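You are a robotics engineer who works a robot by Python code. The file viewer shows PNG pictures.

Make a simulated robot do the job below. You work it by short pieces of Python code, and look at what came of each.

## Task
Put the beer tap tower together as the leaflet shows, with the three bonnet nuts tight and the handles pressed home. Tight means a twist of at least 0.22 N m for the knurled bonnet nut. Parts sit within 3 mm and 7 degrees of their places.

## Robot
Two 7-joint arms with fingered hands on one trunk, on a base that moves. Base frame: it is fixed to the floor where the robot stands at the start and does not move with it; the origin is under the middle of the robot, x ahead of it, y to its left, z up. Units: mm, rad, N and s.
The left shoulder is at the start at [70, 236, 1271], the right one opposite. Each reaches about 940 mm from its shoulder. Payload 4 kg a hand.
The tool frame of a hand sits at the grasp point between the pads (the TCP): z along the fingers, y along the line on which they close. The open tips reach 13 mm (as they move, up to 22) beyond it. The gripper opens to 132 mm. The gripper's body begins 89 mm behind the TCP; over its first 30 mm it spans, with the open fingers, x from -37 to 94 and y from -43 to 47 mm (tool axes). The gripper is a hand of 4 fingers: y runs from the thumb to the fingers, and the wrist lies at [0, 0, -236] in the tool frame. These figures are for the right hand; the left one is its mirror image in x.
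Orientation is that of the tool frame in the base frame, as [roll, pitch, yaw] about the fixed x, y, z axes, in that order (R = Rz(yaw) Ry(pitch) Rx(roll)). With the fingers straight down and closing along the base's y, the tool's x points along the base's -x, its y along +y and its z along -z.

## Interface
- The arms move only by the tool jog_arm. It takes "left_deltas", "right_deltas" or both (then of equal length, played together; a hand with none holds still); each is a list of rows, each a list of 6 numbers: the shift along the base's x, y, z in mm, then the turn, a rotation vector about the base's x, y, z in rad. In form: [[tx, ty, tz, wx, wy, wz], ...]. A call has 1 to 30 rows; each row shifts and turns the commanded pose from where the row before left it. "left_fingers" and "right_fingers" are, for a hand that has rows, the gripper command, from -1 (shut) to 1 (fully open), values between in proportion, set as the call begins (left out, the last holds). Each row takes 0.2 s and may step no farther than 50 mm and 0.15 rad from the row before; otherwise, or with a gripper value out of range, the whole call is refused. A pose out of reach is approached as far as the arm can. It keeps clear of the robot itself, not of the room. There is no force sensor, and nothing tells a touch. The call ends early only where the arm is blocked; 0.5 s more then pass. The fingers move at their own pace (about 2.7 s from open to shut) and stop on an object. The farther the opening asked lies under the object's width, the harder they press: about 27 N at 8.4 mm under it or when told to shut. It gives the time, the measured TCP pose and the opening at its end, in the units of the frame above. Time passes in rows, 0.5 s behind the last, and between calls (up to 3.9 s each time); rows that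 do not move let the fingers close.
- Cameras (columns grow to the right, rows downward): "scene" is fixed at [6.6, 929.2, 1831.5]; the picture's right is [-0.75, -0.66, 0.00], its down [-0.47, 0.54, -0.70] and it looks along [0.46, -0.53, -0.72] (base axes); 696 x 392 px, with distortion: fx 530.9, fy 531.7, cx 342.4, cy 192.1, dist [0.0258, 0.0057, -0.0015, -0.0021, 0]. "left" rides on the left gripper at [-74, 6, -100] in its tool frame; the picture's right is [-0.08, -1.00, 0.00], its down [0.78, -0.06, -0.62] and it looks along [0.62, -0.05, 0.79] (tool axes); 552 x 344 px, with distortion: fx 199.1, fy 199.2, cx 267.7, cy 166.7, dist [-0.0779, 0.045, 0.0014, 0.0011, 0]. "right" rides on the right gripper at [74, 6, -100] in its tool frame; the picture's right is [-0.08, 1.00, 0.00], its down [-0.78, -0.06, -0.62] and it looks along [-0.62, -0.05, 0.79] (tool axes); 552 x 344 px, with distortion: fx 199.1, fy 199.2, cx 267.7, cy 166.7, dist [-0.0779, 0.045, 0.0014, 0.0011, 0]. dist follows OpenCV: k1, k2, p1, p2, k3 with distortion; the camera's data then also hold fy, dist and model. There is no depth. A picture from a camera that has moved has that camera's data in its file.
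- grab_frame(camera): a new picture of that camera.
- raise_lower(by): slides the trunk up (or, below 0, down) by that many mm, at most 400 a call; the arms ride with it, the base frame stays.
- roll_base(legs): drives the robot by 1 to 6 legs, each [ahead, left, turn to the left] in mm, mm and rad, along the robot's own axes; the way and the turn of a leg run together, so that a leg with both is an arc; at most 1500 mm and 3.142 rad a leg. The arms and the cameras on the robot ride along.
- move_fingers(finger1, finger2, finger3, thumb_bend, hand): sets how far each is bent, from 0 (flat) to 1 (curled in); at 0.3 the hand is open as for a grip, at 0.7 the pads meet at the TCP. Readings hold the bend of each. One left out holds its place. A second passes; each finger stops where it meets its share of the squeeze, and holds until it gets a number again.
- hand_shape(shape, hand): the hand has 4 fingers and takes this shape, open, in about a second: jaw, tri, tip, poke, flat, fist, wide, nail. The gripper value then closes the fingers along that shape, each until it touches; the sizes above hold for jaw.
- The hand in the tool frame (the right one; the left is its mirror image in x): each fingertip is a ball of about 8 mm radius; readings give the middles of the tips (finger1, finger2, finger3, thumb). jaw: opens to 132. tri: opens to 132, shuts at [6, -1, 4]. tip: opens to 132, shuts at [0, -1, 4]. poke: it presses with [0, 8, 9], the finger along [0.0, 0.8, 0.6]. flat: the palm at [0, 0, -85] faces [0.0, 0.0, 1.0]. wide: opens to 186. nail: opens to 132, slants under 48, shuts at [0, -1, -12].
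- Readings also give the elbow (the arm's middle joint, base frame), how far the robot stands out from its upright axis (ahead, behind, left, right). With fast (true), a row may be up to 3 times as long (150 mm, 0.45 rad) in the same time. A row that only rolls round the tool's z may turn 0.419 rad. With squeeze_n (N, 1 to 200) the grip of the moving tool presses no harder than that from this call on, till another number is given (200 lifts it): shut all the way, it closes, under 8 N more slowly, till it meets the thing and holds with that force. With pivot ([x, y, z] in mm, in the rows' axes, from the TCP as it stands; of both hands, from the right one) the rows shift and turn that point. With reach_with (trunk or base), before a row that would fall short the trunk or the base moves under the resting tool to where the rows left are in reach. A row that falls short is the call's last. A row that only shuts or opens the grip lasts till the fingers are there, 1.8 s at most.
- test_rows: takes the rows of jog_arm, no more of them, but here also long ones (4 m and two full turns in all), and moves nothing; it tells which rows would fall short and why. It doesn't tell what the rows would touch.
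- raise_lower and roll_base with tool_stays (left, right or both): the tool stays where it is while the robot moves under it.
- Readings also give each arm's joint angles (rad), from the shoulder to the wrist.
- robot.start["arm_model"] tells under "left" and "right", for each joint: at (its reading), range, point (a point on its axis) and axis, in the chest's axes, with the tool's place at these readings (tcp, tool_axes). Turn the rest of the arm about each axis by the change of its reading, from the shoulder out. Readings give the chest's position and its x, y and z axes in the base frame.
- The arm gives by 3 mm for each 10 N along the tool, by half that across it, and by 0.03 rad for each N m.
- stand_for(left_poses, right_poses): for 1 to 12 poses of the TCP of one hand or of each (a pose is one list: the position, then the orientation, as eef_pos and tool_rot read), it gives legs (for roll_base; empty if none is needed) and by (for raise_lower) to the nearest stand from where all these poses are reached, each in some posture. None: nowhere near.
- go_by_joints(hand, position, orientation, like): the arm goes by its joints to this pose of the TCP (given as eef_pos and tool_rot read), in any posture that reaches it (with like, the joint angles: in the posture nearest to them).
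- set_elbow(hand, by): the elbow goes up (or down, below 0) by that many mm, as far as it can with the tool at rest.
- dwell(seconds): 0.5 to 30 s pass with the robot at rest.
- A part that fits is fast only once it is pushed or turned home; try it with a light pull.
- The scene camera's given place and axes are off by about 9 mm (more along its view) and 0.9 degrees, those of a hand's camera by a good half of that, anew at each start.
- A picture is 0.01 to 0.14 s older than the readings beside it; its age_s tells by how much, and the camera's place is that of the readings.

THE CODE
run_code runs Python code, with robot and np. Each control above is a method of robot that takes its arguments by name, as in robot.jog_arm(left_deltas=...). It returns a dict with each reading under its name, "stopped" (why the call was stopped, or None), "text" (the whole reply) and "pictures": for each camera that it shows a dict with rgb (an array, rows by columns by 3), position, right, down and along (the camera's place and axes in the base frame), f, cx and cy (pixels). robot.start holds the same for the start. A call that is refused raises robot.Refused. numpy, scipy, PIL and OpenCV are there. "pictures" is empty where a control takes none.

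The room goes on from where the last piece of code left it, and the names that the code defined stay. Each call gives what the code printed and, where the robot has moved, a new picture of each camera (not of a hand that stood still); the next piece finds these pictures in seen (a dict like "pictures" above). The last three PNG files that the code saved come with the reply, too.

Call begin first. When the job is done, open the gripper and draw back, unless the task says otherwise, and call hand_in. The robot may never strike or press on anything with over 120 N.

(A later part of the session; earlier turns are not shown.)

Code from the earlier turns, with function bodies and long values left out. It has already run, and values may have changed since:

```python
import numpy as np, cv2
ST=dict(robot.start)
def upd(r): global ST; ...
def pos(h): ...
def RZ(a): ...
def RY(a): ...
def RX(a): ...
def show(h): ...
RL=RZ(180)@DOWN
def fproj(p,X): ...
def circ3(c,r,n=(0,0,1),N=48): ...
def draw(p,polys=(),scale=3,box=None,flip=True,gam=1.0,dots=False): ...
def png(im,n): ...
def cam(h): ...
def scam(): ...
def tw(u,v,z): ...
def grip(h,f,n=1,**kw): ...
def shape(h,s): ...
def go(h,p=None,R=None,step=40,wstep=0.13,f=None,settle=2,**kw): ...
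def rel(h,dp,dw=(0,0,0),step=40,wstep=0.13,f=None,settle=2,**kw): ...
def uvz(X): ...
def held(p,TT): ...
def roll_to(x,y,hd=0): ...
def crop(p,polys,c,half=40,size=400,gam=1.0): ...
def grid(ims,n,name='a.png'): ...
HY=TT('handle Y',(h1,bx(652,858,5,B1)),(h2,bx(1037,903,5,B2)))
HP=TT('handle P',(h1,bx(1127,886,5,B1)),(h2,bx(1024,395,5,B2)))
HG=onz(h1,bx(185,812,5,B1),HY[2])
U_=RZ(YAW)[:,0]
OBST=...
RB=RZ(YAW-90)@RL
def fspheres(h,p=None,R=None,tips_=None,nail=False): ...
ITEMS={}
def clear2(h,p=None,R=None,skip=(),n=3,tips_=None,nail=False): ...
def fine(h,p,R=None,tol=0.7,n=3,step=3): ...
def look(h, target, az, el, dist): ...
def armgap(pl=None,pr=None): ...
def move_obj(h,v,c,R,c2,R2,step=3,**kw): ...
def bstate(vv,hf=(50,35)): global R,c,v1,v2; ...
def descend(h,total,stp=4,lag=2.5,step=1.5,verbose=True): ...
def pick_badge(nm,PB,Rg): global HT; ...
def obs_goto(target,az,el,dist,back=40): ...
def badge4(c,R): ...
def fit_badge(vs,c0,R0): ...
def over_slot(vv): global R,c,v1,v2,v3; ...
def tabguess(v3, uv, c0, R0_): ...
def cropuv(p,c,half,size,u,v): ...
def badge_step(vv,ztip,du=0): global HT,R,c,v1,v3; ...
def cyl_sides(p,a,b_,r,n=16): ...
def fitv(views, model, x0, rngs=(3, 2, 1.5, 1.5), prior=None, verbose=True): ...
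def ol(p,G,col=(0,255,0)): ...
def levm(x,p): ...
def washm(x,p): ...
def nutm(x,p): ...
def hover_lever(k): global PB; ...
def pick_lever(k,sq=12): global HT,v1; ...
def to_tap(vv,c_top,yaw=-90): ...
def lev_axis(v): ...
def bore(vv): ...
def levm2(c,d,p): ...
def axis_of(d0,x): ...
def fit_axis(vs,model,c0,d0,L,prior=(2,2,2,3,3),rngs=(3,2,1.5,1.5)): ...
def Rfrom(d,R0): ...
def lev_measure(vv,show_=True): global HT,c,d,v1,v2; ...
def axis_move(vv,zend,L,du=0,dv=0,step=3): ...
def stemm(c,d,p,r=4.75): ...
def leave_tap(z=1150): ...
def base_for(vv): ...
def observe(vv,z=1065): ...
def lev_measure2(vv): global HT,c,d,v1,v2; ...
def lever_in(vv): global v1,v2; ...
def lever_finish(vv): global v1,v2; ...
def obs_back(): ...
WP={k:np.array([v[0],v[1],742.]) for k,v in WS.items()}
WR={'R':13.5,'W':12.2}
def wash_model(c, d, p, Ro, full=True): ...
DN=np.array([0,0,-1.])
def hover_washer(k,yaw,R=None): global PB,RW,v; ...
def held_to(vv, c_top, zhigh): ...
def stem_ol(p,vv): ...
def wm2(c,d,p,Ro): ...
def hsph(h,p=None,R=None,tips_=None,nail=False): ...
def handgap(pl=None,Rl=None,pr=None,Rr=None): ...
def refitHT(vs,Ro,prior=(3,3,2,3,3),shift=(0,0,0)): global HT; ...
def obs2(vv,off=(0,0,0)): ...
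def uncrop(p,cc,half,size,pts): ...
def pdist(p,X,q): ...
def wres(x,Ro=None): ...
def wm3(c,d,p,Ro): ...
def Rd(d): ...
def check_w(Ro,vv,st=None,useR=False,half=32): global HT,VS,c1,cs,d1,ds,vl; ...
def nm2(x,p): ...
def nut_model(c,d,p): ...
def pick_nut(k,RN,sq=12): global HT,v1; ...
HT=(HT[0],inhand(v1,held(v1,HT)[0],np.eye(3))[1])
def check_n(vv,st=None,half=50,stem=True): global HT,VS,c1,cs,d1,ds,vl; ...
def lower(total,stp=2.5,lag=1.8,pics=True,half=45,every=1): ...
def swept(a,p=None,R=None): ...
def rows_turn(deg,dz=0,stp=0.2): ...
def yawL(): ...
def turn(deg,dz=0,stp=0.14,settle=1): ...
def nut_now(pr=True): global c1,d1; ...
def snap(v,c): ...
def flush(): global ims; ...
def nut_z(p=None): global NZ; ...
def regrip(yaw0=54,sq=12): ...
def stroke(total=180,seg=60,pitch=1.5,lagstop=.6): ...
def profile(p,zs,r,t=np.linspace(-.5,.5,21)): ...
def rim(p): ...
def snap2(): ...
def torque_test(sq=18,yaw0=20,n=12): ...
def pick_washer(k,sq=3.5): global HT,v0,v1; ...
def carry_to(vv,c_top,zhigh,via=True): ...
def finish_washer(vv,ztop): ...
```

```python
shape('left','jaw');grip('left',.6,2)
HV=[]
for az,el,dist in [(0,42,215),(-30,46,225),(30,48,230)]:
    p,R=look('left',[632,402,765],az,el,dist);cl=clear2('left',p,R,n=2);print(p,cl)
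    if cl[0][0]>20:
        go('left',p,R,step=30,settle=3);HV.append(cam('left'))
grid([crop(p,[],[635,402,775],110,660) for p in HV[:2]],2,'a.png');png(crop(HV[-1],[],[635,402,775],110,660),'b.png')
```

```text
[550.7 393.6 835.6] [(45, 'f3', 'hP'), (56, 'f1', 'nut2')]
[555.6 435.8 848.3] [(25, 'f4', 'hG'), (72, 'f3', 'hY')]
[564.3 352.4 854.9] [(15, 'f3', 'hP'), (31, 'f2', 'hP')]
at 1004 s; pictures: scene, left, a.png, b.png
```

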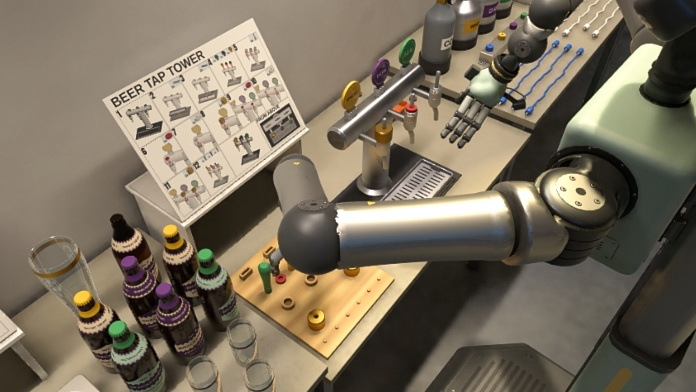

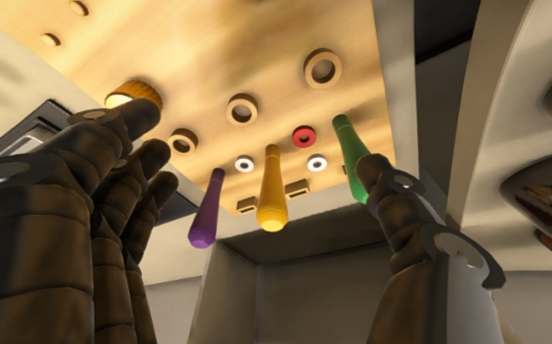

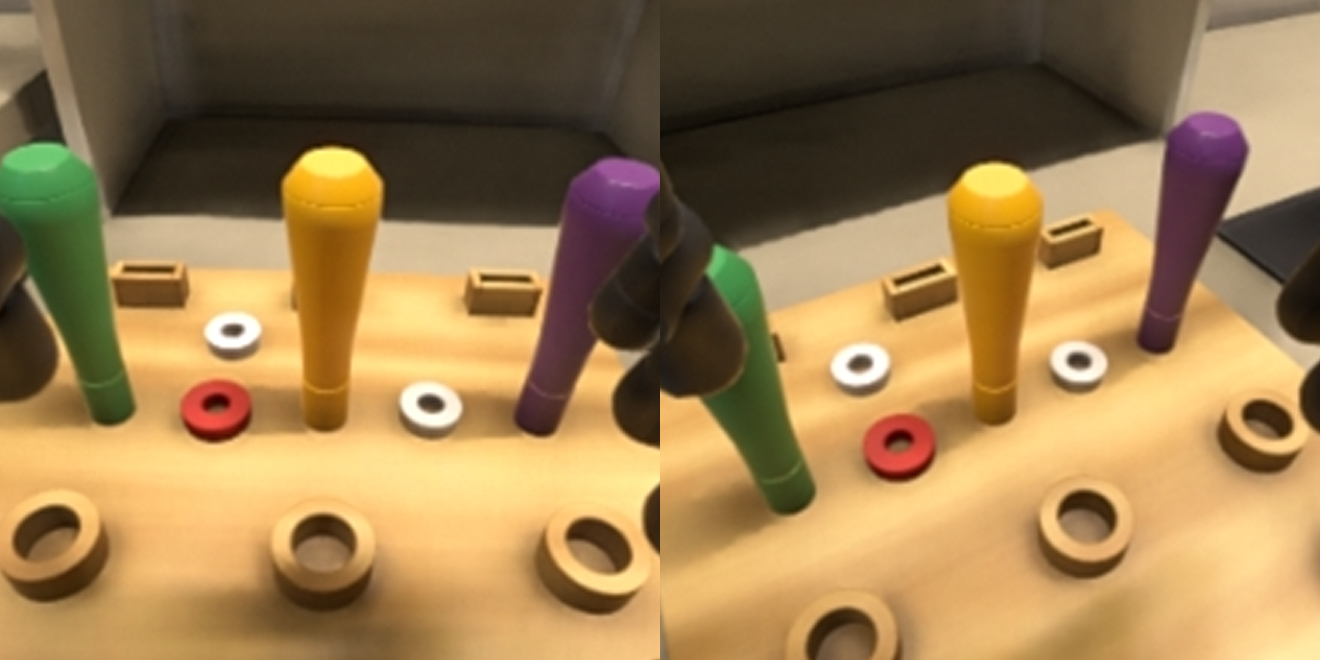

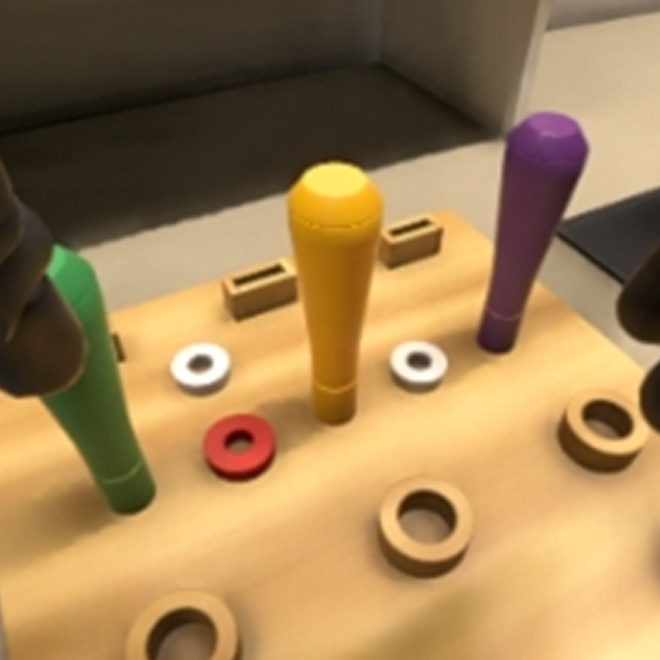

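```python
def sides(p,c,d,a,ra,b,rb,n=12):
    # silhouette lines of a cone piece between depths a and b along d
    e=p['position']-c;e=e-d*(e@d);e/=np.linalg.norm(e);f=np.cross(d,e);o=[]
    t=np.linspace(0,1,n);S=a+(b-a)*t;Rr=ra+(rb-ra)*t
    for sg in(1,-1):
        pts=[]
        for s,r in zip(S,Rr):
            w=p['position']-(c+d*s);D=w@e;h=w@d;k=np.clip((r+(rb-ra)/(b-a)*h)/D,-.95,.95)
            pts.append(c+d*s+r*(k*e+sg*np.sqrt(1-k*k)*f))
        o.append(np.array(pts))
    return o
HS=dict(L=101,rt=8.3,rm=14.3,zm=12,rb=8.7,zb=80)
def handle_model(c,d,p,H=None):
    H=HS if H is None else H
    e=p['position']-c;e=e-d*(e@d);e/=np.linalg.norm(e);f=np.cross(d,e);t=np.linspace(-1.1,1.1,16)
    arc=lambda cc,r,t:cc+r*(np.outer(np.cos(t),e)+np.outer(np.sin(t),f))
    k=lambda s:H['rm']+(H['rb']-H['rm'])*(s-H['zm'])/(H['zb']-H['zm'])
    return [circ3(c,H['rt'],d,30),arc(c+d*H['zm'],H['rm'],t*1.3),arc(c+d*H['L'],H['rb'],t)]+sides(p,c,d,25,k(25),70,k(70))+sides(p,c,d,H['zb']+4,H['rb'],H['L']-2,H['rb'],8)
keys=['L','rt','rm','zm','rb','zb']
x=fitv(HV,lambda x,p:handle_model(x[:3],DN,p,dict(zip(keys,x[3:]))),np.r_[HY[:2],835,[HS[k] for k in keys]],prior=[3,3,3,3,2,2,3,1,4],rngs=(3,3,2,1.5,1.5))
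HS=dict(zip(keys,x[3:]));HC={'Y':x[:3].copy()}
for k,h0 in(('G',HG),('P',HP)):
    HC[k]=fitv(HV,lambda x,p:handle_model(x,DN,p),np.r_[h0[:2],x[2]],prior=[2,2,1])
RG=[]
for r0 in([563,484],[568.5,399],[573,315]):
    y=fitv(HV,lambda x,p:[circ3(x[:3],x[3]),circ3(x[:3],x[4])],np.r_[r0,746,9.7,15.5],prior=[2,2,3,1,1]);RG.append(y)
grid([crop(p,sum([ol(p,handle_model(HC[k],DN,p)) for k in 'YGP'],[])+sum([ol(p,[circ3(y[:3],y[3]),circ3(y[:3],y[4])]) for y in RG],[]),[625,402,770],115,690) for p in HV[:2]],2,'a.png')
```

```text
fit [631.12, 403.21, 839.31, 103.74, 9.38, 12.73, 26.11, 8.58, 69.31] n 195 med 0.13
fit [626.37, 486.99, 838.98] n 166 med 0.15
fit [636.13, 319.53, 839.13] n 181 med 0.17
fit [562.1, 483.15, 749.23, 9.98, 15.57] n 201 med 0.09
fit [566.97, 399.45, 749.38, 9.94, 15.45] n 201 med 0.12
fit [571.84, 316.15, 750.03, 9.79, 15.71] n 195 med 0.14
at 1004 s; pictures: a.png
```

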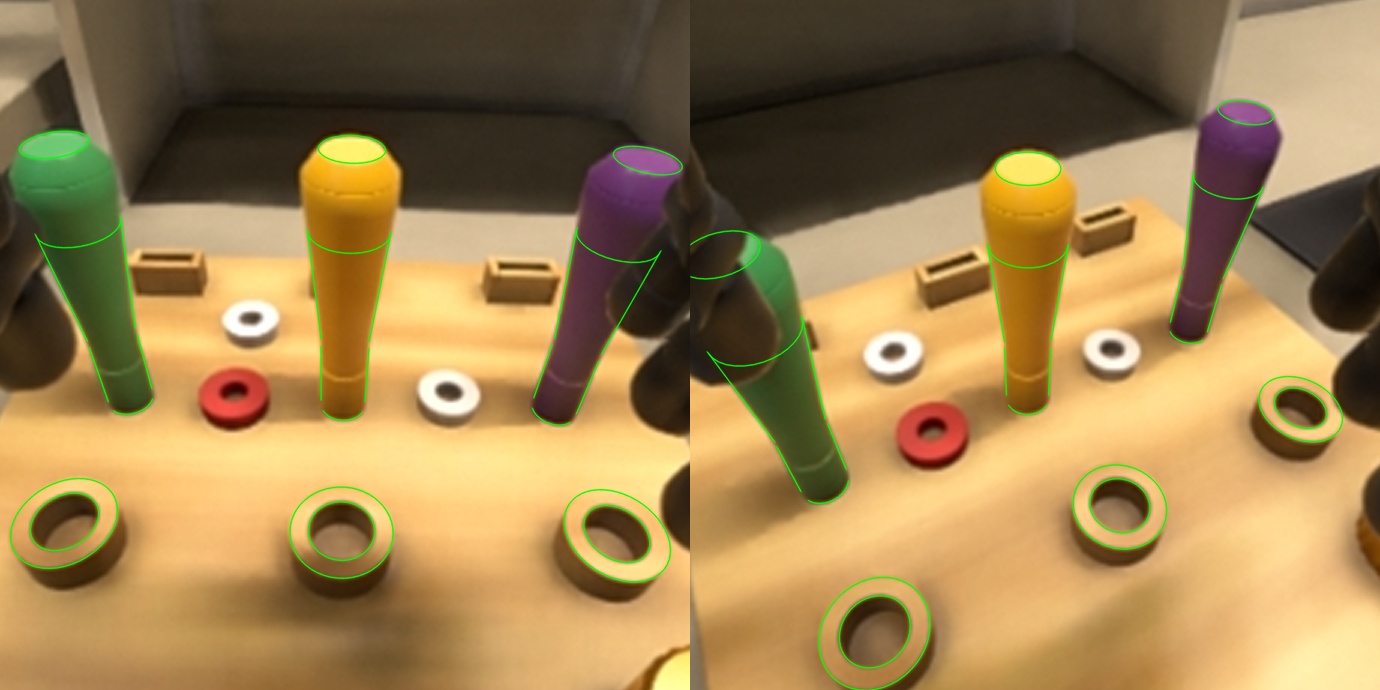

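```python
HS.update(zm=10.,rm=14.3,L=104.)
def hitem(xy): 
    xy=np.array(xy[:2],float);return [(np.r_[xy,735],np.r_[xy,780],9.5),(np.r_[xy,780],np.r_[xy,805],12),(np.r_[xy,805],np.r_[xy,827],14.5)]
for k in 'YGP': ITEMS['h'+k]=hitem(HC[k])
for i,y in enumerate(RG): ITEMS['ring%d'%i]=[(np.r_[y[:2],737],np.r_[y[:2],738],17)]
print([(o[0],np.round(o[1]),np.round(o[2]),o[3]) for o in OBST if o[0] not in('bar','barR','barL','col') and o[0][:3] not in('tap','spo','sha','slo')])
NT=[[-23.3,102.4,-13.1],[0.4,25.9,-11.4],[23.3,103.2,-13.0],[0.1,-28.5,-12.1]];NT2=[[-23.5,84,1],[0,16.8,-10.1],[23,84,1],[0,-23,-12]]
def segdv(C,a,b):
    e=b-a;t=np.clip((C-a)@e/max(e@e,1e-9),0,1);return np.linalg.norm(C-a-np.outer(t,e),axis=1)
def hand_pts(tips,nail):
    S=fspheres('left',np.zeros(3),np.eye(3),tips,nail)+[('palm',np.array([x,y,z],float),15) for x in(-25,0,25) for y in(-31,0,31) for z in(-100,-125)]+[('cam',np.array([-74,6,-105.]),24),('cam',np.array([-70,6,-135.]),20),('cam',np.array([-48,6,-120.]),20)]+[('wr',np.array([0,0,z],float),r) for z,r in((-150,44),(-190,38),(-236,46))]
    return [s[0] for s in S],np.array([s[1] for s in S]),np.array([s[2] for s in S])
HPN=[hand_pts(NT,True),hand_pts(NT2,True)]
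def clr(p,R,items,HPs):
    best=(999,)
    for nm,C,r in HPs:
        W=p+C@R.T
        for on,a,b_,rr in items:
            dd=segdv(W,a,b_)-r-rr;i=np.argmin(dd)
            if dd[i]<best[0]: best=(round(float(dd[i]),1),nm[i],on)
    return best
def items_list(IT,skip=()): return [(k,a,b_,r) for k,v in IT.items() if k not in skip for a,b_,r in v if a[2]<1000]+[o for o in OBST if o[1][1]>140]
def pinchR(yaw,lean): return RZ(yaw)@RY(lean)@RL
def pinchP(w,R): return np.r_[w[:2],740]-R@[0,-1.3,-11.5]
def search(k,IT,skip=(),yaws=range(-135,100,15),leans=(-25,-18,-12,-6,0,6,12,18,25),top=3):
    it=items_list(IT,(k,)+tuple(skip));o=[]
    for yaw in yaws:
        for lean in leans:
            R=pinchR(yaw,lean);p=pinchP(WP[k],R);c=clr(p,R,it,HPN);o.append((min(c[0],16)-abs(lean)*.15,yaw,lean,c))
    o.sort(key=lambda t:-t[0]);return [t[1:] for t in o[:top]]
for i in range(3):
    IT=dict(ITEMS);IT['hY']=hitem(RG[i]);print('ring',i)
    print(' R3',search('R3',IT));print(' W2',search('W2',IT,('R3',)));print(' W3',search('W3',IT,('R3',)))
print('as is');print(search('R3',ITEMS),search('W2',ITEMS,('R3',)),search('W3',ITEMS,('R3',)))
```

```text
[('bottle', array([609., 630., 760.]), array([609., 630., 915.]), 38), ('neck', array([609., 630., 915.]), array([ 609.,  630., 1025.]), 20), ('bottle', array([710., 636., 760.]), array([710., 636., 917.]), 38), ('neck', array([710., 636., 917.]), array([ 710.,  636., 1027.]), 20), ('shelf', array([769., 570., 951.]), array([798., 150., 941.]), 8), ('leaflet', array([ 801.,  570., 1006.]), array([830., 150., 996.]), 8), ('leaflet', array([ 833.,  570., 1061.]), array([ 862.,  150., 1051.]), 8), ('leaflet', array([ 865.,  570., 1116.]), array([ 894.,  150., 1106.]), 8), ('leaflet', array([ 897.,  570., 1171.]), array([ 926.,  150., 1161.]),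 8), ('leaflet', array([ 929.,  570., 1226.]), array([ 958.,  150., 1216.]), 8)]
ring 0
 R3 [(-120, 6, (-6.9, 'palm', 'hG')), (-120, 12, (-8.1, 'cam', 'hG')), (60, -6, (-9.0, 'f3', 'holdG'))]
 W2 [(-120, -12, (-3.2, 'f3', 'ring1')), (-120, -18, (-2.9, 'f3', 'ring1')), (-90, -6, (-5.0, 'f1', 'ring1'))]
 W3 [(90, -12, (9.1, 'palm', 'hG')), (90, -18, (7.8, 'f2', 'holdG')), (90, -25, (5.9, 'f2', 'holdG'))]
ring 1
 R3 [(-120, 6, (-6.9, 'palm', 'hG')), (-120, 12, (-8.1, 'cam', 'hG')), (60, -6, (-9.0, 'f3', 'holdG'))]
 W2 [(60, 6, (-6.3, 'f3', 'holdY')), (-120, -6, (-7.0, 'palm', 'hP')), (30, 25, (-4.6, 'f3', 'holdY'))]
 W3 [(90, -12, (9.1, 'palm', 'hG')), (90, -18, (7.8, 'f2', 'holdG')), (90, -25, (5.9, 'f2', 'holdG'))]
ring 2
 R3 [(-120, 6, (-6.9, 'palm', 'hG')), (-120, 25, (-4.7, 'cam', 'hG')), (-120, 12, (-8.1, 'cam', 'hG'))]
 W2 [(-120, -12, (-3.2, 'f3', 'ring1')), (-120, -18, (-2.9, 'f3', 'ring1')), (-90, -6, (-5.0, 'f1', 'ring1'))]
 W3 [(90, -12, (9.1, 'palm', 'hG')), (90, -18, (7.8, 'f2', 'holdG')), (90, -25, (5.9, 'f2', 'holdG'))]
as is
[(-75, 0, (-12.2, 'palm', 'hY')), (-90, 0, (-12.3, 'palm', 'hY')), (75, 0, (-12.6, 'f1', 'holdG'))] [(90, 0, (-12.4, 'palm', 'hP')), (-90, 0, (-12.5, 'palm', 'hY')), (-60, 0, (-13.0, 'palm', 'hP'))] [(75, 0, (-3.5, 'palm', 'hG')), (75, 6, (-2.6, 'palm', 'hG')), (15, 0, (-5.9, 'palm', 'hG'))]
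at 1004 s; pictures: none, as the robot has not moved
```

```python
go('left',[470,330,1000],RZ(-20)@RL,step=30)
out=[]
def lookshape(tag):
    print(tag,ST['left_fingertips'],ST.get('left_finger bends'),ST['left_finger_gap'])
    out.append(crop(scam(),[],pos('left')+[0,0,50],55,330));out.append(draw(cam('left'),[],0.6*1,None)[:, :330] if False else cv2.resize(cam('left')['rgb'][::-1,::-1],(330,330)))
print([k for k in ST if k.startswith('left')])
go('left',[440,400,960],RZ(-130)@RL,step=30)
shape('left','poke');lookshape('poke')
grip('left',-1,3);lookshape('poke shut')
grip('left',1,3);lookshape('poke open')
grid(out[0::2]+out[1::2],3)
```

```text
['left_eef_pos', 'left_tool_rot', 'left_finger_gap', 'left_shape', 'left_bend', 'left_fingertips', 'left_joint angles', 'left_elbow', "left joints allow a turn about the tool's z of", 'left hand out of reach, approached as far as the arm can']
poke [[-23.3, 9.5, -32.1], [0.1, 9.6, -29.2], [22.2, 9.4, -32.6], [0.2, 1.8, 5.0]] None 0.0
poke shut [[-22.5, 10.1, -32.7], [-0.1, 11.4, -33.1], [22.9, 11.8, -33.2], [-0.3, 0.8, 3.3]] None 0.0
poke open [[-22.5, 10.1, -32.7], [-0.1, 11.4, -33.1], [22.9, 11.8, -33.2], [-0.3, 0.8, 3.3]] None 0.0
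at 1017 s; pictures: scene, left, a.png
```

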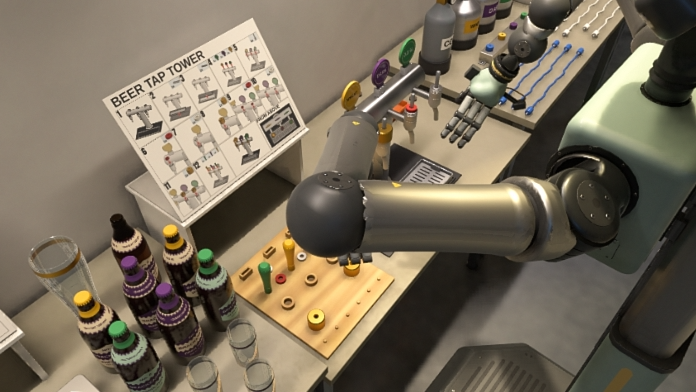

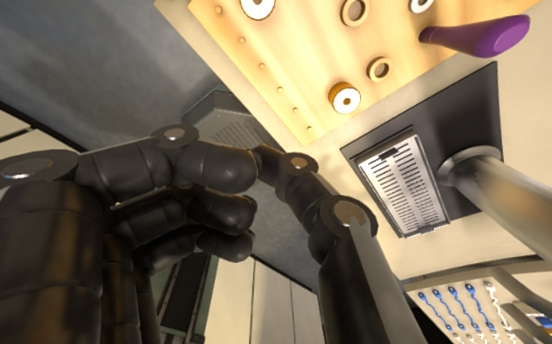

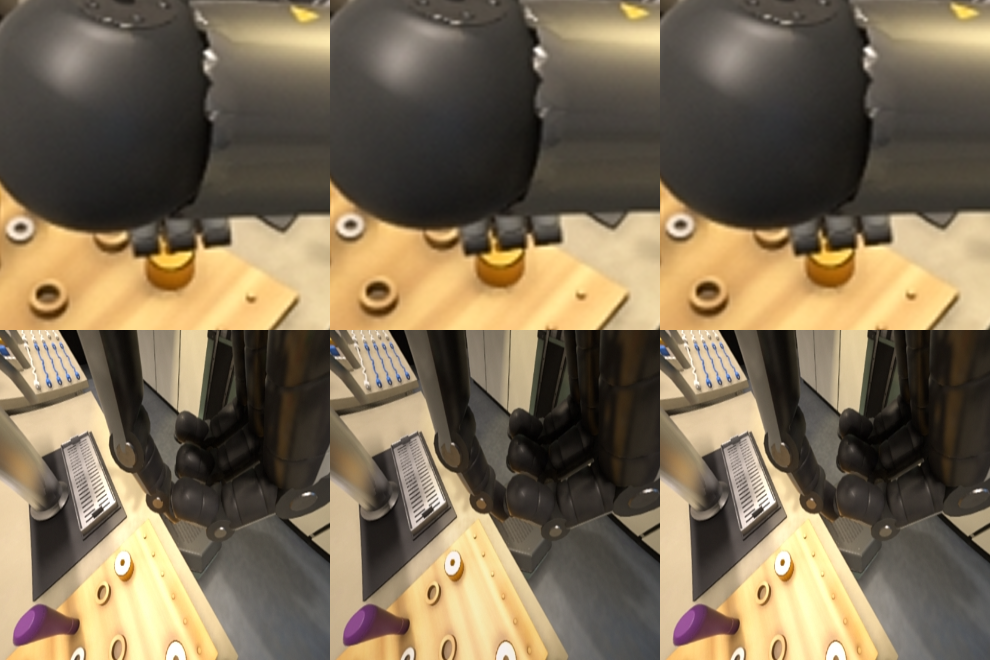

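```python
out=[]
for f,t in[(0,0),(0.1,.15),(.2,.3),(1,.4),(1,.5),(.9,.6)]:
    r=upd(robot.move_fingers(finger1=f,finger2=f,finger3=f,thumb_bend=t,hand='left'));upd(robot.dwell(seconds=1.5))
    print(f,t,ST['left_fingertips'],ST['left_bend'])
    out.append(cv2.resize(cam('left')['rgb'][::-1,::-1],(440,274)))
grid(out,3)
```

```text
0 0 [[-23.6, 23.6, -25.7], [-0.2, 23.2, -25.9], [23.1, 22.6, -25.8], [0.6, -38.1, 12.5]] [0.71, 0.71, 0.71, 0.25]
0.1 0.15 [[-23.4, 26.2, -20.2], [0.2, 26.2, -19.9], [23.3, 26.3, -20.3], [0.0, -75.3, 3.8]] [0.66, 0.66, 0.67, 0.3]
0.2 0.3 [[-22.7, 25.6, -12.6], [0.4, 25.6, -13.3], [22.8, 25.9, -12.8], [-0.3, -78.3, 2.7]] [0.65, 0.64, 0.64, 0.31]
1 0.4 [[-22.4, 12.4, -19.2], [0.4, 11.7, -19.0], [23.5, 12.6, -18.9], [0.2, -73.2, 1.7]] [0.75, 0.75, 0.75, 0.37]
1 0.5 [[-22.7, 0.2, -27.4], [0.4, -0.1, -28.7], [23.2, -2.2, -28.1], [0.2, -59.9, 5.2]] [0.84, 0.84, 0.84, 0.33]
0.9 0.6 [[-22.9, -6.7, -27.9], [0.0, -6.8, -27.9], [23.0, -7.8, -28.2], [0.1, -43.0, 8.4]] [0.87, 0.87, 0.87, 0.34]
at 1034 s; pictures: scene, left, a.png
```

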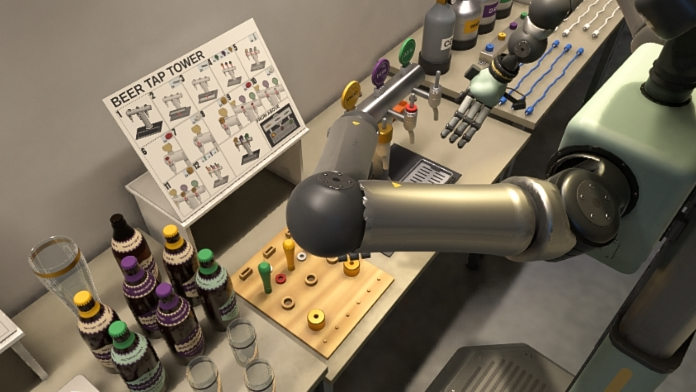

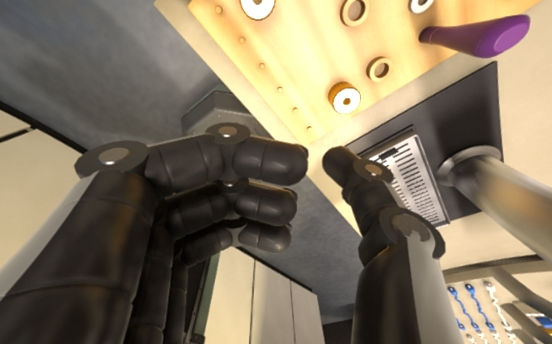

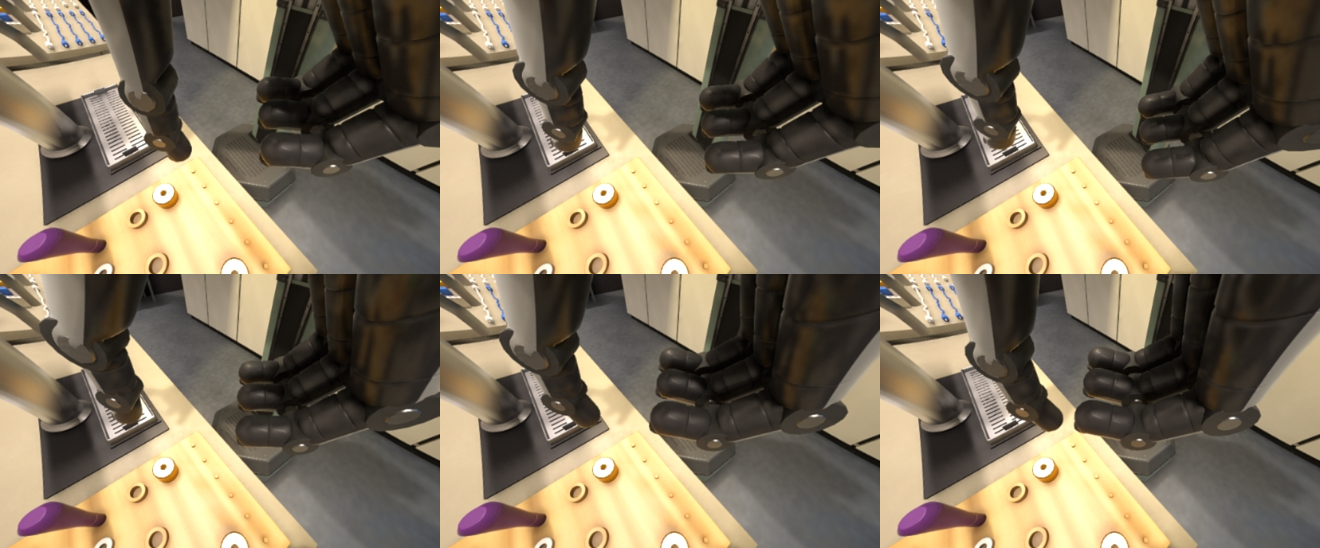

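```python
shape('left','jaw');grip('left',1,3,squeeze_n=30)
out=[]
for f,t in[(0,0),(0.1,.15),(1,.3),(1,.4),(1,.5)]:
    for i in range(2): r=upd(robot.move_fingers(finger1=f,finger2=f,finger3=f,thumb_bend=t,hand='left'))
    upd(robot.dwell(seconds=1.5))
    print(f,t,ST['left_fingertips'],ST['left_bend'])
    out.append(cv2.resize(cam('left')['rgb'][::-1,::-1],(440,274)))
grid(out+out[:1],3)
```

```text
0 0 [[-22.3, 104.2, -13.1], [-0.2, 103.0, -12.2], [23.0, 102.5, -12.9], [0.6, -94.6, -9.0]] [0.0, 0.01, 0.0, 0.01]
0.1 0.15 [[-23.5, 94.0, -6.0], [0.1, 95.0, -6.0], [23.6, 94.7, -6.3], [0.4, -88.8, -4.3]] [0.11, 0.1, 0.1, 0.13]
1 0.3 [[-22.9, -24.0, -30.9], [0.4, -22.7, -32.4], [23.0, -21.3, -23.1], [-0.1, -75.6, 4.2]] [0.94, 0.94, 0.9, 0.25]
1 0.4 [[-23.0, -22.4, -43.9], [0.2, -21.9, -43.9], [22.8, -21.4, -43.4], [-0.2, -59.0, 3.1]] [1.0, 1.0, 1.0, 0.35]
1 0.5 [[-23.0, -22.4, -43.9], [0.2, -21.9, -43.9], [22.8, -21.4, -43.4], [-0.6, -33.5, -2.2]] [1.0, 1.0, 1.0, 0.44]
at 1055 s; pictures: scene, left, a.png
```

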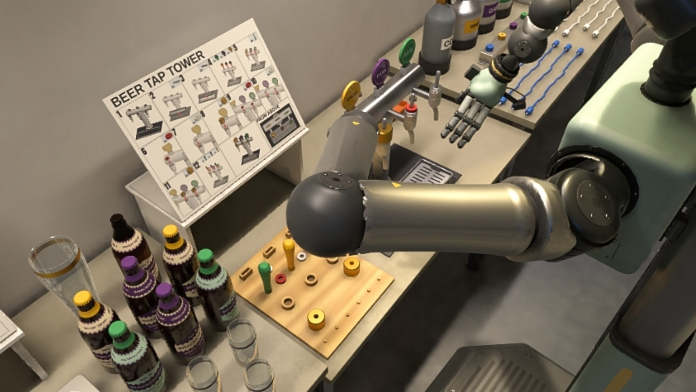

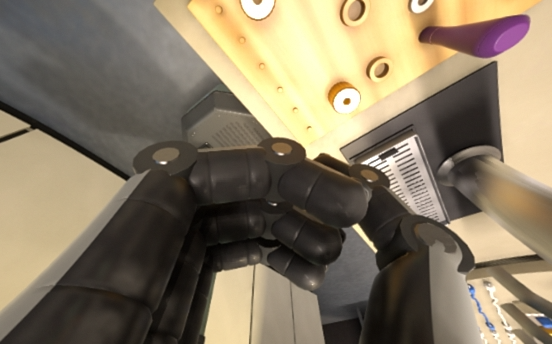

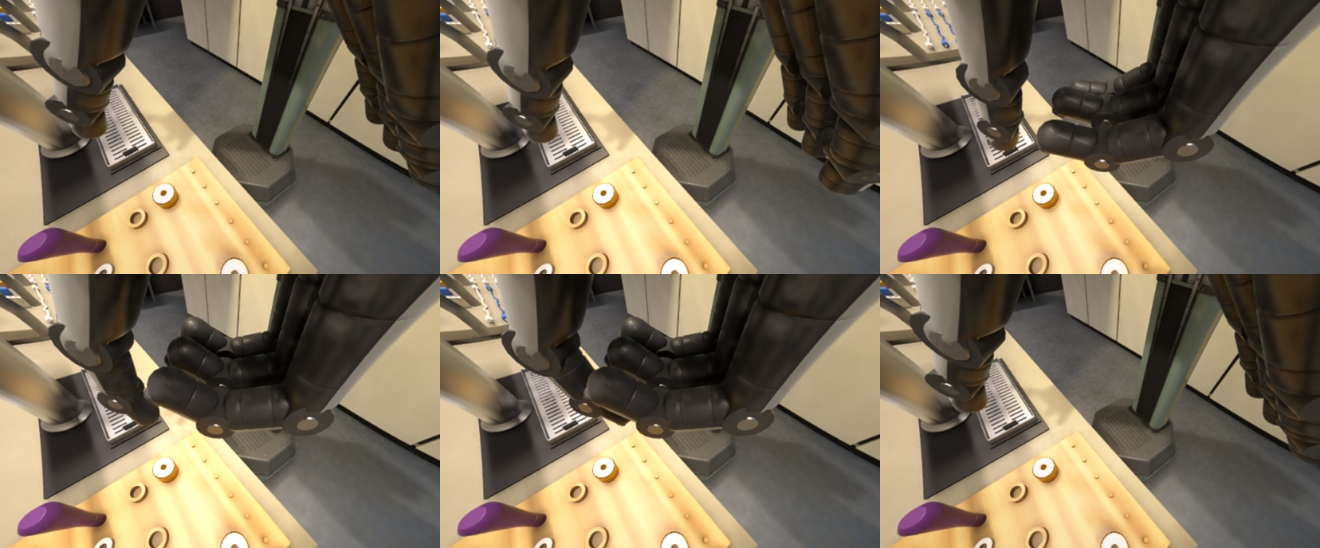

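```python
for i,y in enumerate(RG): ITEMS['ring%d'%i]=[(np.r_[y[:2]+10*np.array([np.cos(a),np.sin(a)]),735],np.r_[y[:2]+10*np.array([np.cos(a),np.sin(a)]),744],6) for a in np.arange(8)*np.pi/4]
def best_at(w,skip,yaws,tilts=(0,),leans=(0,)):
    it=items_list(ITEMS,skip);o=[]
    for yaw in yaws:
        for tl in tilts:
            for ln in leans:
                R=RZ(yaw)@RY(ln)@RX(tl)@RL;o.append((clr(pinchP(w,R),R,it,HPN),yaw,tl,ln))
    return max(o)
for w in[(560,441),(545,441),(530,435),(515,425),(500,415),(485,405)]: print('R3',w,best_at(w,('R3',),range(-130,-40,10)))
for w in[(560,358),(545,360),(530,370),(515,380),(500,390),(485,400)]: print('W2',w,best_at(w,('R3','W2'),range(-130,-40,10)))
for dx in(0,5,10,15,20):
    for tl in(0,-5,-10): print('W3',dx,best_at(WP['W3'][:2]+[dx,0],('R3','W2','W3'),range(70,120,5),(tl,)))
```

```text
R3 (560, 441) ((4.3, 'f4', 'hG'), -70, 0, 0)
R3 (545, 441) ((8.8, 'f1', 'nut0'), -70, 0, 0)
R3 (530, 435) ((9.2, 'f4', 'ring0'), -70, 0, 0)
R3 (515, 425) ((16.4, 'f4', 'ring0'), -70, 0, 0)
R3 (500, 415) ((21.4, 'f4', 'ring1'), -60, 0, 0)
R3 (485, 405) ((28.1, 'f4', 'nut0'), -50, 0, 0)
W2 (560, 358) ((9.6, 'f4', 'hP'), -100, 0, 0)
W2 (545, 360) ((15.4, 'f4', 'ring1'), -90, 0, 0)
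W2 (530, 370) ((11.9, 'f4', 'ring2'), -110, 0, 0)
W2 (515, 380) ((11.5, 'f1', 'nut0'), -120, 0, 0)
W2 (500, 390) ((11.6, 'f4', 'ring1'), -50, 0, 0)
W2 (485, 400) ((29.4, 'f4', 'ring1'), -50, 0, 0)
W3 0 ((-2.3, 'f2', 'holdG'), 70, 0, 0)
W3 0 ((-8.8, 'palm', 'hG'), 70, -5, 0)
W3 0 ((-14.0, 'palm', 'hG'), 90, -10, 0)
W3 5 ((-0.0, 'palm', 'hY'), 75, 0, 0)
W3 5 ((-4.6, 'cam', 'hY'), 70, -5, 0)
W3 5 ((-11.2, 'cam', 'hY'), 70, -10, 0)
W3 10 ((2.5, 'palm', 'hY'), 105, 0, 0)
W3 10 ((-1.5, 'palm', 'hG'), 75, -5, 0)
W3 10 ((-7.3, 'palm', 'hY'), 115, -10, 0)
W3 15 ((5.4, 'palm', 'hY'), 100, 0, 0)
W3 15 ((2.2, 'f4', 'hG'), 75, -5, 0)
W3 15 ((-3.9, 'palm', 'hG'), 75, -10, 0)
W3 20 ((9.7, 'f4', 'hY'), 100, 0, 0)
W3 20 ((4.3, 'palm', 'hY'), 105, -5, 0)
W3 20 ((1.0, 'palm', 'hG'), 75, -10, 0)
at 1055 s; pictures: none, as the robot has not moved
```

```python
def hook_pts(ty=-76,tz=4):
    S=[]
    def chain(nm,pts):
        for (A,ra),(B_,rb) in zip(pts[:-1],pts[1:]):
            for k in(0,.33,.66): S.append((nm,np.array(A,float)+(np.array(B_,float)-A)*k,ra+(rb-ra)*k))
    dip=(0,-79,-17) if ty<-65 else (0,ty-14,-14);pip=(0,-62,-48) if ty<-65 else (0,-57,-45)
    chain('th',[((0,ty,tz),8),(dip,11),(pip,14),((0,-28,-89),14)])
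    for x in(-23,0,23): chain('fg',[((x,-22,-44),9),((x,0,-35),10),((x,33,-33),12),((x,28,-89),13)])
    S+=[('palm',np.array([x,y,z],float),15) for x in(-25,0,25) for y in(-31,0,31) for z in(-100,-125)]+[('cam',np.array([-74,6,-105.]),24),('cam',np.array([-70,6,-135.]),20),('cam',np.array([-48,6,-120.]),20)]+[('wr',np.array([0,0,z],float),r) for z,r in((-150,44),(-190,38),(-236,46))]
    return [([s[0] for s in S],np.array([s[1] for s in S]),np.array([s[2] for s in S]))]
for i in range(2): upd(robot.move_fingers(finger1=1,finger2=1,finger3=1,thumb_bend=.3,hand='left'))
upd(robot.dwell(seconds=1));print(ST['left_fingertips'])
TH=np.array(ST['left_fingertips'][3],float);TH[0]=0
RH=RZ(-86.5)@RL;HK=hook_pts(TH[1],TH[2])
it=items_list(ITEMS,('R3',))
for w in[(628,445,850),(628,445,800),(628,445,748),(600,443,748),(565,441,748),(540,438,748),(510,422,748)]:
    print(w,clr(np.array(w)-RH@TH,RH,it,HK))
go('left',np.array([560,445,900])-RH@TH,RH,step=30,settle=0)
v=fine('left',np.r_[WP['R3'][:2],860]-RH@TH,RH,step=15);show('left')
png(crop(v,[(np.array([v['tp']+v['tR']@TH]),(0,255,255))]+ol(v,wash_model(WP['R3'],DN,v,13.5)),np.r_[WP['R3'][:2],790],100,700),'a.png')
```

```text
[[-23.0, -22.4, -43.9], [0.2, -21.9, -43.9], [22.8, -21.4, -43.4], [-0.3, -75.6, 3.1]]
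(628, 445, 850) (25.3, 'th', 'hY')
(628, 445, 800) (15.6, 'th', 'hY')
(628, 445, 748) (16.1, 'th', 'hY')
(600, 443, 748) (9.3, 'fg', 'nut0')
(565, 441, 748) (11.1, 'fg', 'nut0')
(540, 438, 748) (14.7, 'fg', 'nut0')
(510, 422, 748) (32.1, 'fg', 'nut0')
left pos [552.8 438.6 863.2] rot [-179.9   -0.2  -86.8] gap 60.8 q [1.737, 0.853, -2.142, 1.672, -1.114, 0.063, -0.709] elb [345.0, 589.7, 1299.5] t 1062.6
at 1063 s; pictures: scene, left, a.png
```

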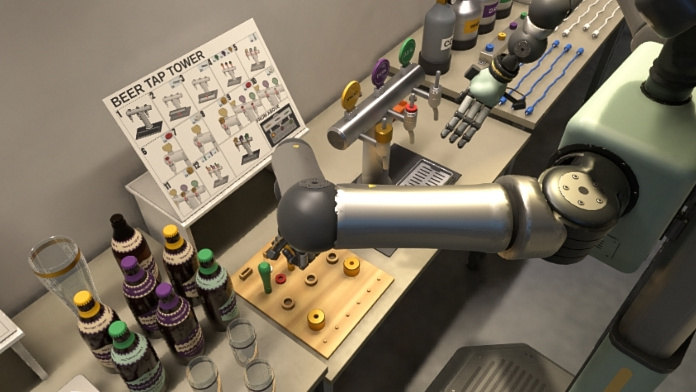

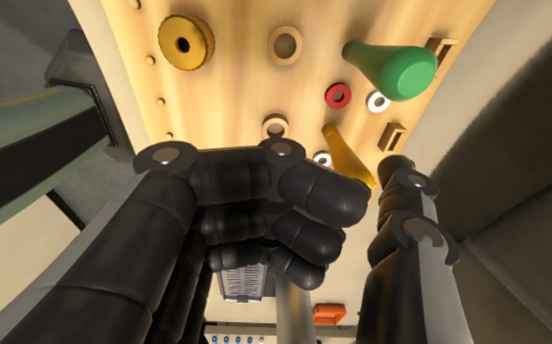

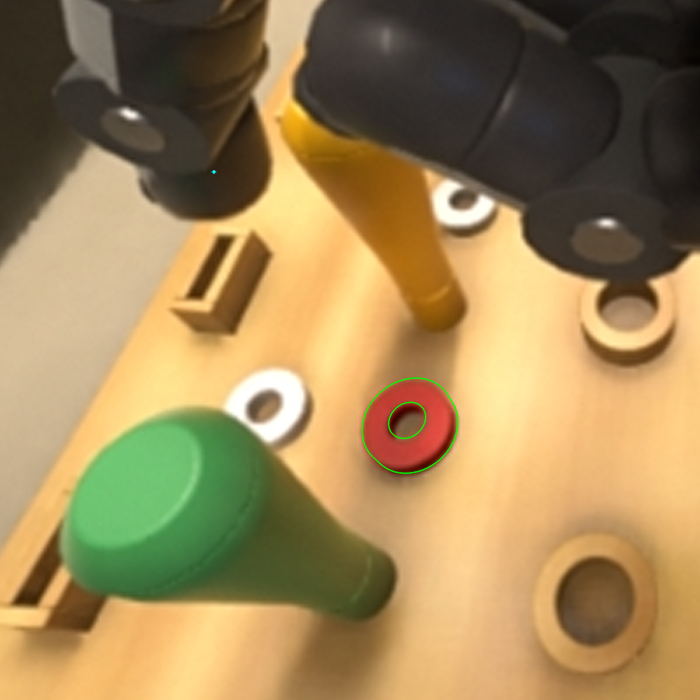

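```python
def tipnow(v): return v['tp']+v['tR']@np.array(ST['left_fingertips'][3],float)*[1,1,1]
def hook_pic(v,k,half=70):
    return crop(v,[(np.array([tipnow(v)]),(0,255,255))]+ol(v,wash_model(WP[k],DN,v,WR[k[0]])),WP[k]+[0,0,15],half,460)
a=fine('left',np.r_[WP['R3'][:2],800]-RH@TH,RH,step=10,n=1);i1=hook_pic(a,'R3')
b=fine('left',np.r_[WP['R3'][:2],764]-RH@TH,RH,step=8)
x=fitv([a,b],lambda x,p:wash_model(np.r_[x,742.],DN,p,13.5),WP['R3'][:2],prior=[2,2]);WP['R3'][:2]=x
grid([i1,hook_pic(b,'R3'),crop(scam(),[],WP['R3']+[0,0,40],50,460)],3);print(tipnow(b))
```

```text
fit [628.01, 444.78] n 187 med 0.23
Traceback (most recent call last):
  File "code169", line 7, in <module>
    grid([i1,hook_pic(b,'R3'),crop(scam(),[],WP['R3']+[0,0,40],50,460)],3);print(tipnow(b))
    ~~~~^^^^^^^^^^^^^^^^^^^^^^^^^^^^^^^^^^^^^^^^^^^^^^^^^^^^^^^^^^^^^^^^^^
  File "code62", line 59, in grid
    png(np.vstack([np.hstack(ims[i:i+n]) for i in range(0,len(ims),n)]),name)
                   ~~~~~~~~~^^^^^^^^^^^^
ValueError: all the input array dimensions except for the concatenation axis must match exactly, but along dimension 0, the array at index 0 has size 460 and the array at index 2 has size 459
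at 1067 s; pictures: scene, left
```

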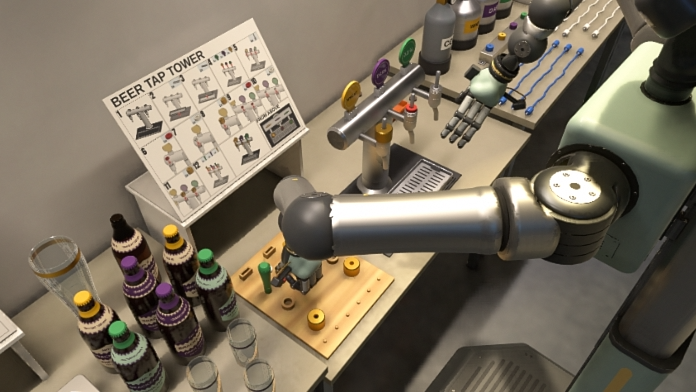

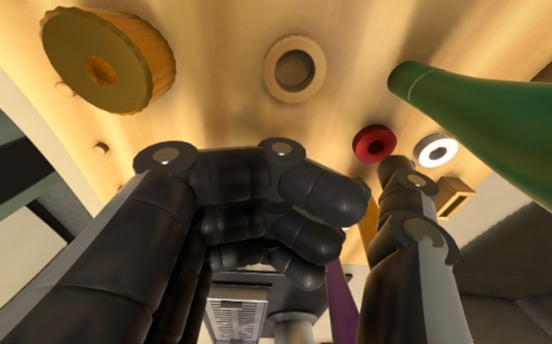

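```python
def grid(ims,n,name='a.png'):
    h,w=ims[0].shape[:2];ims=[cv2.resize(i,(w,h)) if i.shape[:2]!=(h,w) else i for i in ims]
    while len(ims)%n: ims.append(np.zeros_like(ims[0]))
    png(np.vstack([np.hstack(ims[i:i+n]) for i in range(0,len(ims),n)]),name)
def press_down(k,zmin=742,lagmax=1.8):
    v=cam('left');z0=tipnow(v)[2];d=0;log=[]
    while z0-d>zmin:
        s=3 if z0-d>757 else 1.5
        rel('left',[0,0,-s],step=1.5,settle=1);d+=s;v=cam('left');t=tipnow(v);l=t[2]-(z0-d);log.append((round(float(t[2]),1),round(float(l),1)))
        if l>lagmax and z0-d<753: break
    print(log,tipnow(v),ST['left_fingertips'][3]);return v
v=press_down('R3');png(hook_pic(v,'R3',45),'a.png')
```

```text
[(762.2, 0.7), (758.5, 0.0), (755.3, -0.1), (754.0, 0.0), (753.1, 0.6), (750.6, -0.4), (750.3, 0.8), (749.1, 1.1), (747.9, 1.4), (748.5, 3.5)] [636.4 445.4 748.5] [-0.2, -81.7, -0.5]
at 1074 s; pictures: scene, left, a.png
```

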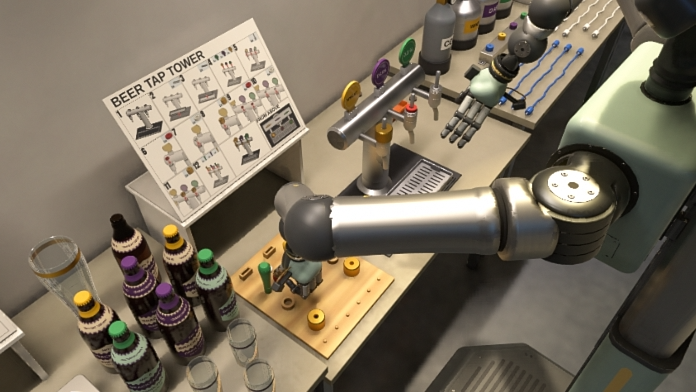

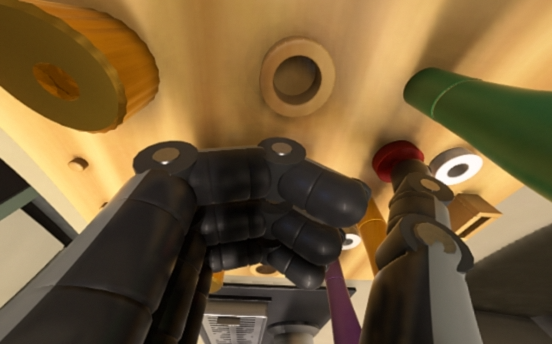

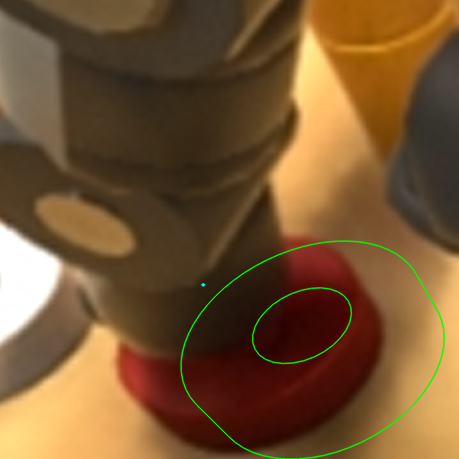

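```python
def drag(k,to,stp=20):
    ims=[]
    while True:
        v=cam('left');t=tipnow(v);dp=np.r_[np.array(to)-t[:2],0];L=np.linalg.norm(dp)
        if L<3 or len(ims)>7: break
        rel('left',dp*min(1,stp/L),step=4,settle=1);v=cam('left');t=tipnow(v)
        im=v['rgb'].astype(float);uv=fproj(v,np.r_[t[:2],738]+v['tR']@[-13,0,0])[0];px=im[int(uv[1])-2:int(uv[1])+3,int(uv[0])-2:int(uv[0])+3].mean((0,1))
        print(t,ST['left_fingertips'][3],np.round(px))
        ims.append(crop(v,ol(v,wash_model(np.r_[t[:2],742],DN,v,WR[k[0]])),np.r_[t[:2],742],50,340))
        if k[0]=='R' and px[1]>.5*px[0]: print('washer not seen');break
    grid(ims[-8:],4)
drag('R3',(598,443))
```

```text
[618.1 444.1 748.7] [0.1, -84.4, -0.4] [71. 22.  9.]
[598.6 444.3 748.8] [0.1, -84.4, -0.4] [195. 149.  82.]
washer not seen
at 1077 s; pictures: scene, left, a.png
```

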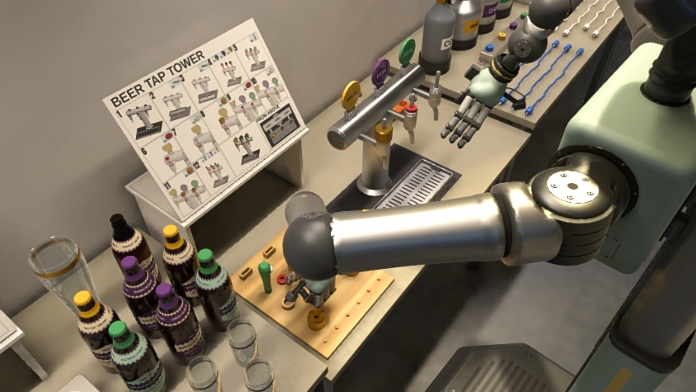

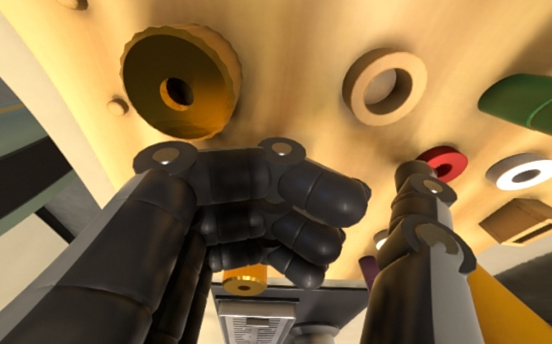

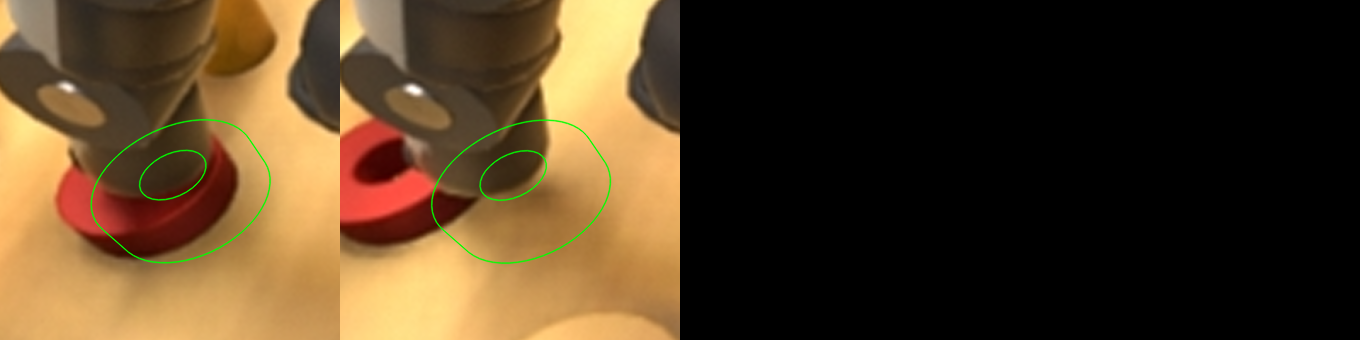

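```python
rel('left',[-15,0,130],step=15,settle=1)
v=cam('left');x=fitv([v],lambda x,p:wash_model(np.r_[x,742.],DN,p,13.5),[622,444.5],prior=[5,5],rngs=(4,3,2,1.5));WP['R3'][:2]=x
i1=hook_pic(v,'R3',60)
rel('left',[0,0,30],step=15,settle=0)
shape('left','wide');grip('left',1,3,squeeze_n=30);print(ST['left_fingertips'])
def wide_pts():
    ft=np.array(ST['left_fingertips'],float);S=[]
    def chain(nm,pts):
        for (A,ra),(B_,rb) in zip(pts[:-1],pts[1:]):
            for k in(0,.33,.66): S.append((nm,np.array(A,float)+(np.array(B_,float)-A)*k,ra+(rb-ra)*k))
    chain('th',[(ft[3],8),(ft[3]+[0,8,-19],11),((0,-70,-55),14),((0,-28,-89),14)])
    for i,x in enumerate((-23,0,23)): chain('fg',[(ft[i],8),(ft[i]+[0,-10,-17],10),((x,66,-55),12),((x,28,-89),13)])
    S+=[('palm',np.array([x,y,z],float),15) for x in(-25,0,25) for y in(-31,0,31) for z in(-100,-125)]+[('cam',np.array([-74,6,-105.]),24),('cam',np.array([-70,6,-135.]),20),('cam',np.array([-48,6,-120.]),20)]+[('wr',np.array([0,0,z],float),r) for z,r in((-150,44),(-190,38),(-236,46))]
    return [([s[0] for s in S],np.array([s[1] for s in S]),np.array([s[2] for s in S]))]
HK=wide_pts();TH=np.array(ST['left_fingertips'][3],float);TH[0]=0
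for tl in(8,12,16):
    RH=RZ(-86.5)@RX(tl)@RL;print(tl,np.round(RH[:,2],2),[clr(np.array(w)-RH@TH,RH,it,HK) for w in[(622,445,800),(622,445,746),(600,443,746),(565,441,746),(540,438,746),(510,422,746)]])
grid([i1,cv2.resize(cam('left')['rgb'][::-1,::-1],(460,460))],2)
```

```text
fit [623.04, 444.29] n 95 med 0.13
[[-23.3, 101.2, -12.4], [0.5, 101.9, -13.3], [23.7, 102.0, -12.5], [-0.1, -101.5, -16.1]]
8 [ 0.1  0.  -1. ] [(19.3, 'th', 'hG'), (2.1, 'fg', 'nut0'), (17.8, 'fg', 'nut0'), (17.8, 'th', 'ring1'), (21.0, 'th', 'nut0'), (26.5, 'th', 'nut0')]
12 [ 0.2  0.  -1. ] [(19.4, 'th', 'hG'), (-4.2, 'fg', 'nut0'), (12.1, 'fg', 'nut0'), (17.8, 'th', 'ring1'), (18.8, 'th', 'nut0'), (25.7, 'th', 'nut0')]
16 [ 0.3  0.  -1. ] [(18.2, 'fg', 'nut0'), (-7.2, 'fg', 'nut0'), (8.3, 'fg', 'nut0'), (17.8, 'th', 'ring1'), (16.8, 'th', 'nut0'), (25.1, 'th', 'nut0')]
at 1081 s; pictures: scene, left, a.png
```

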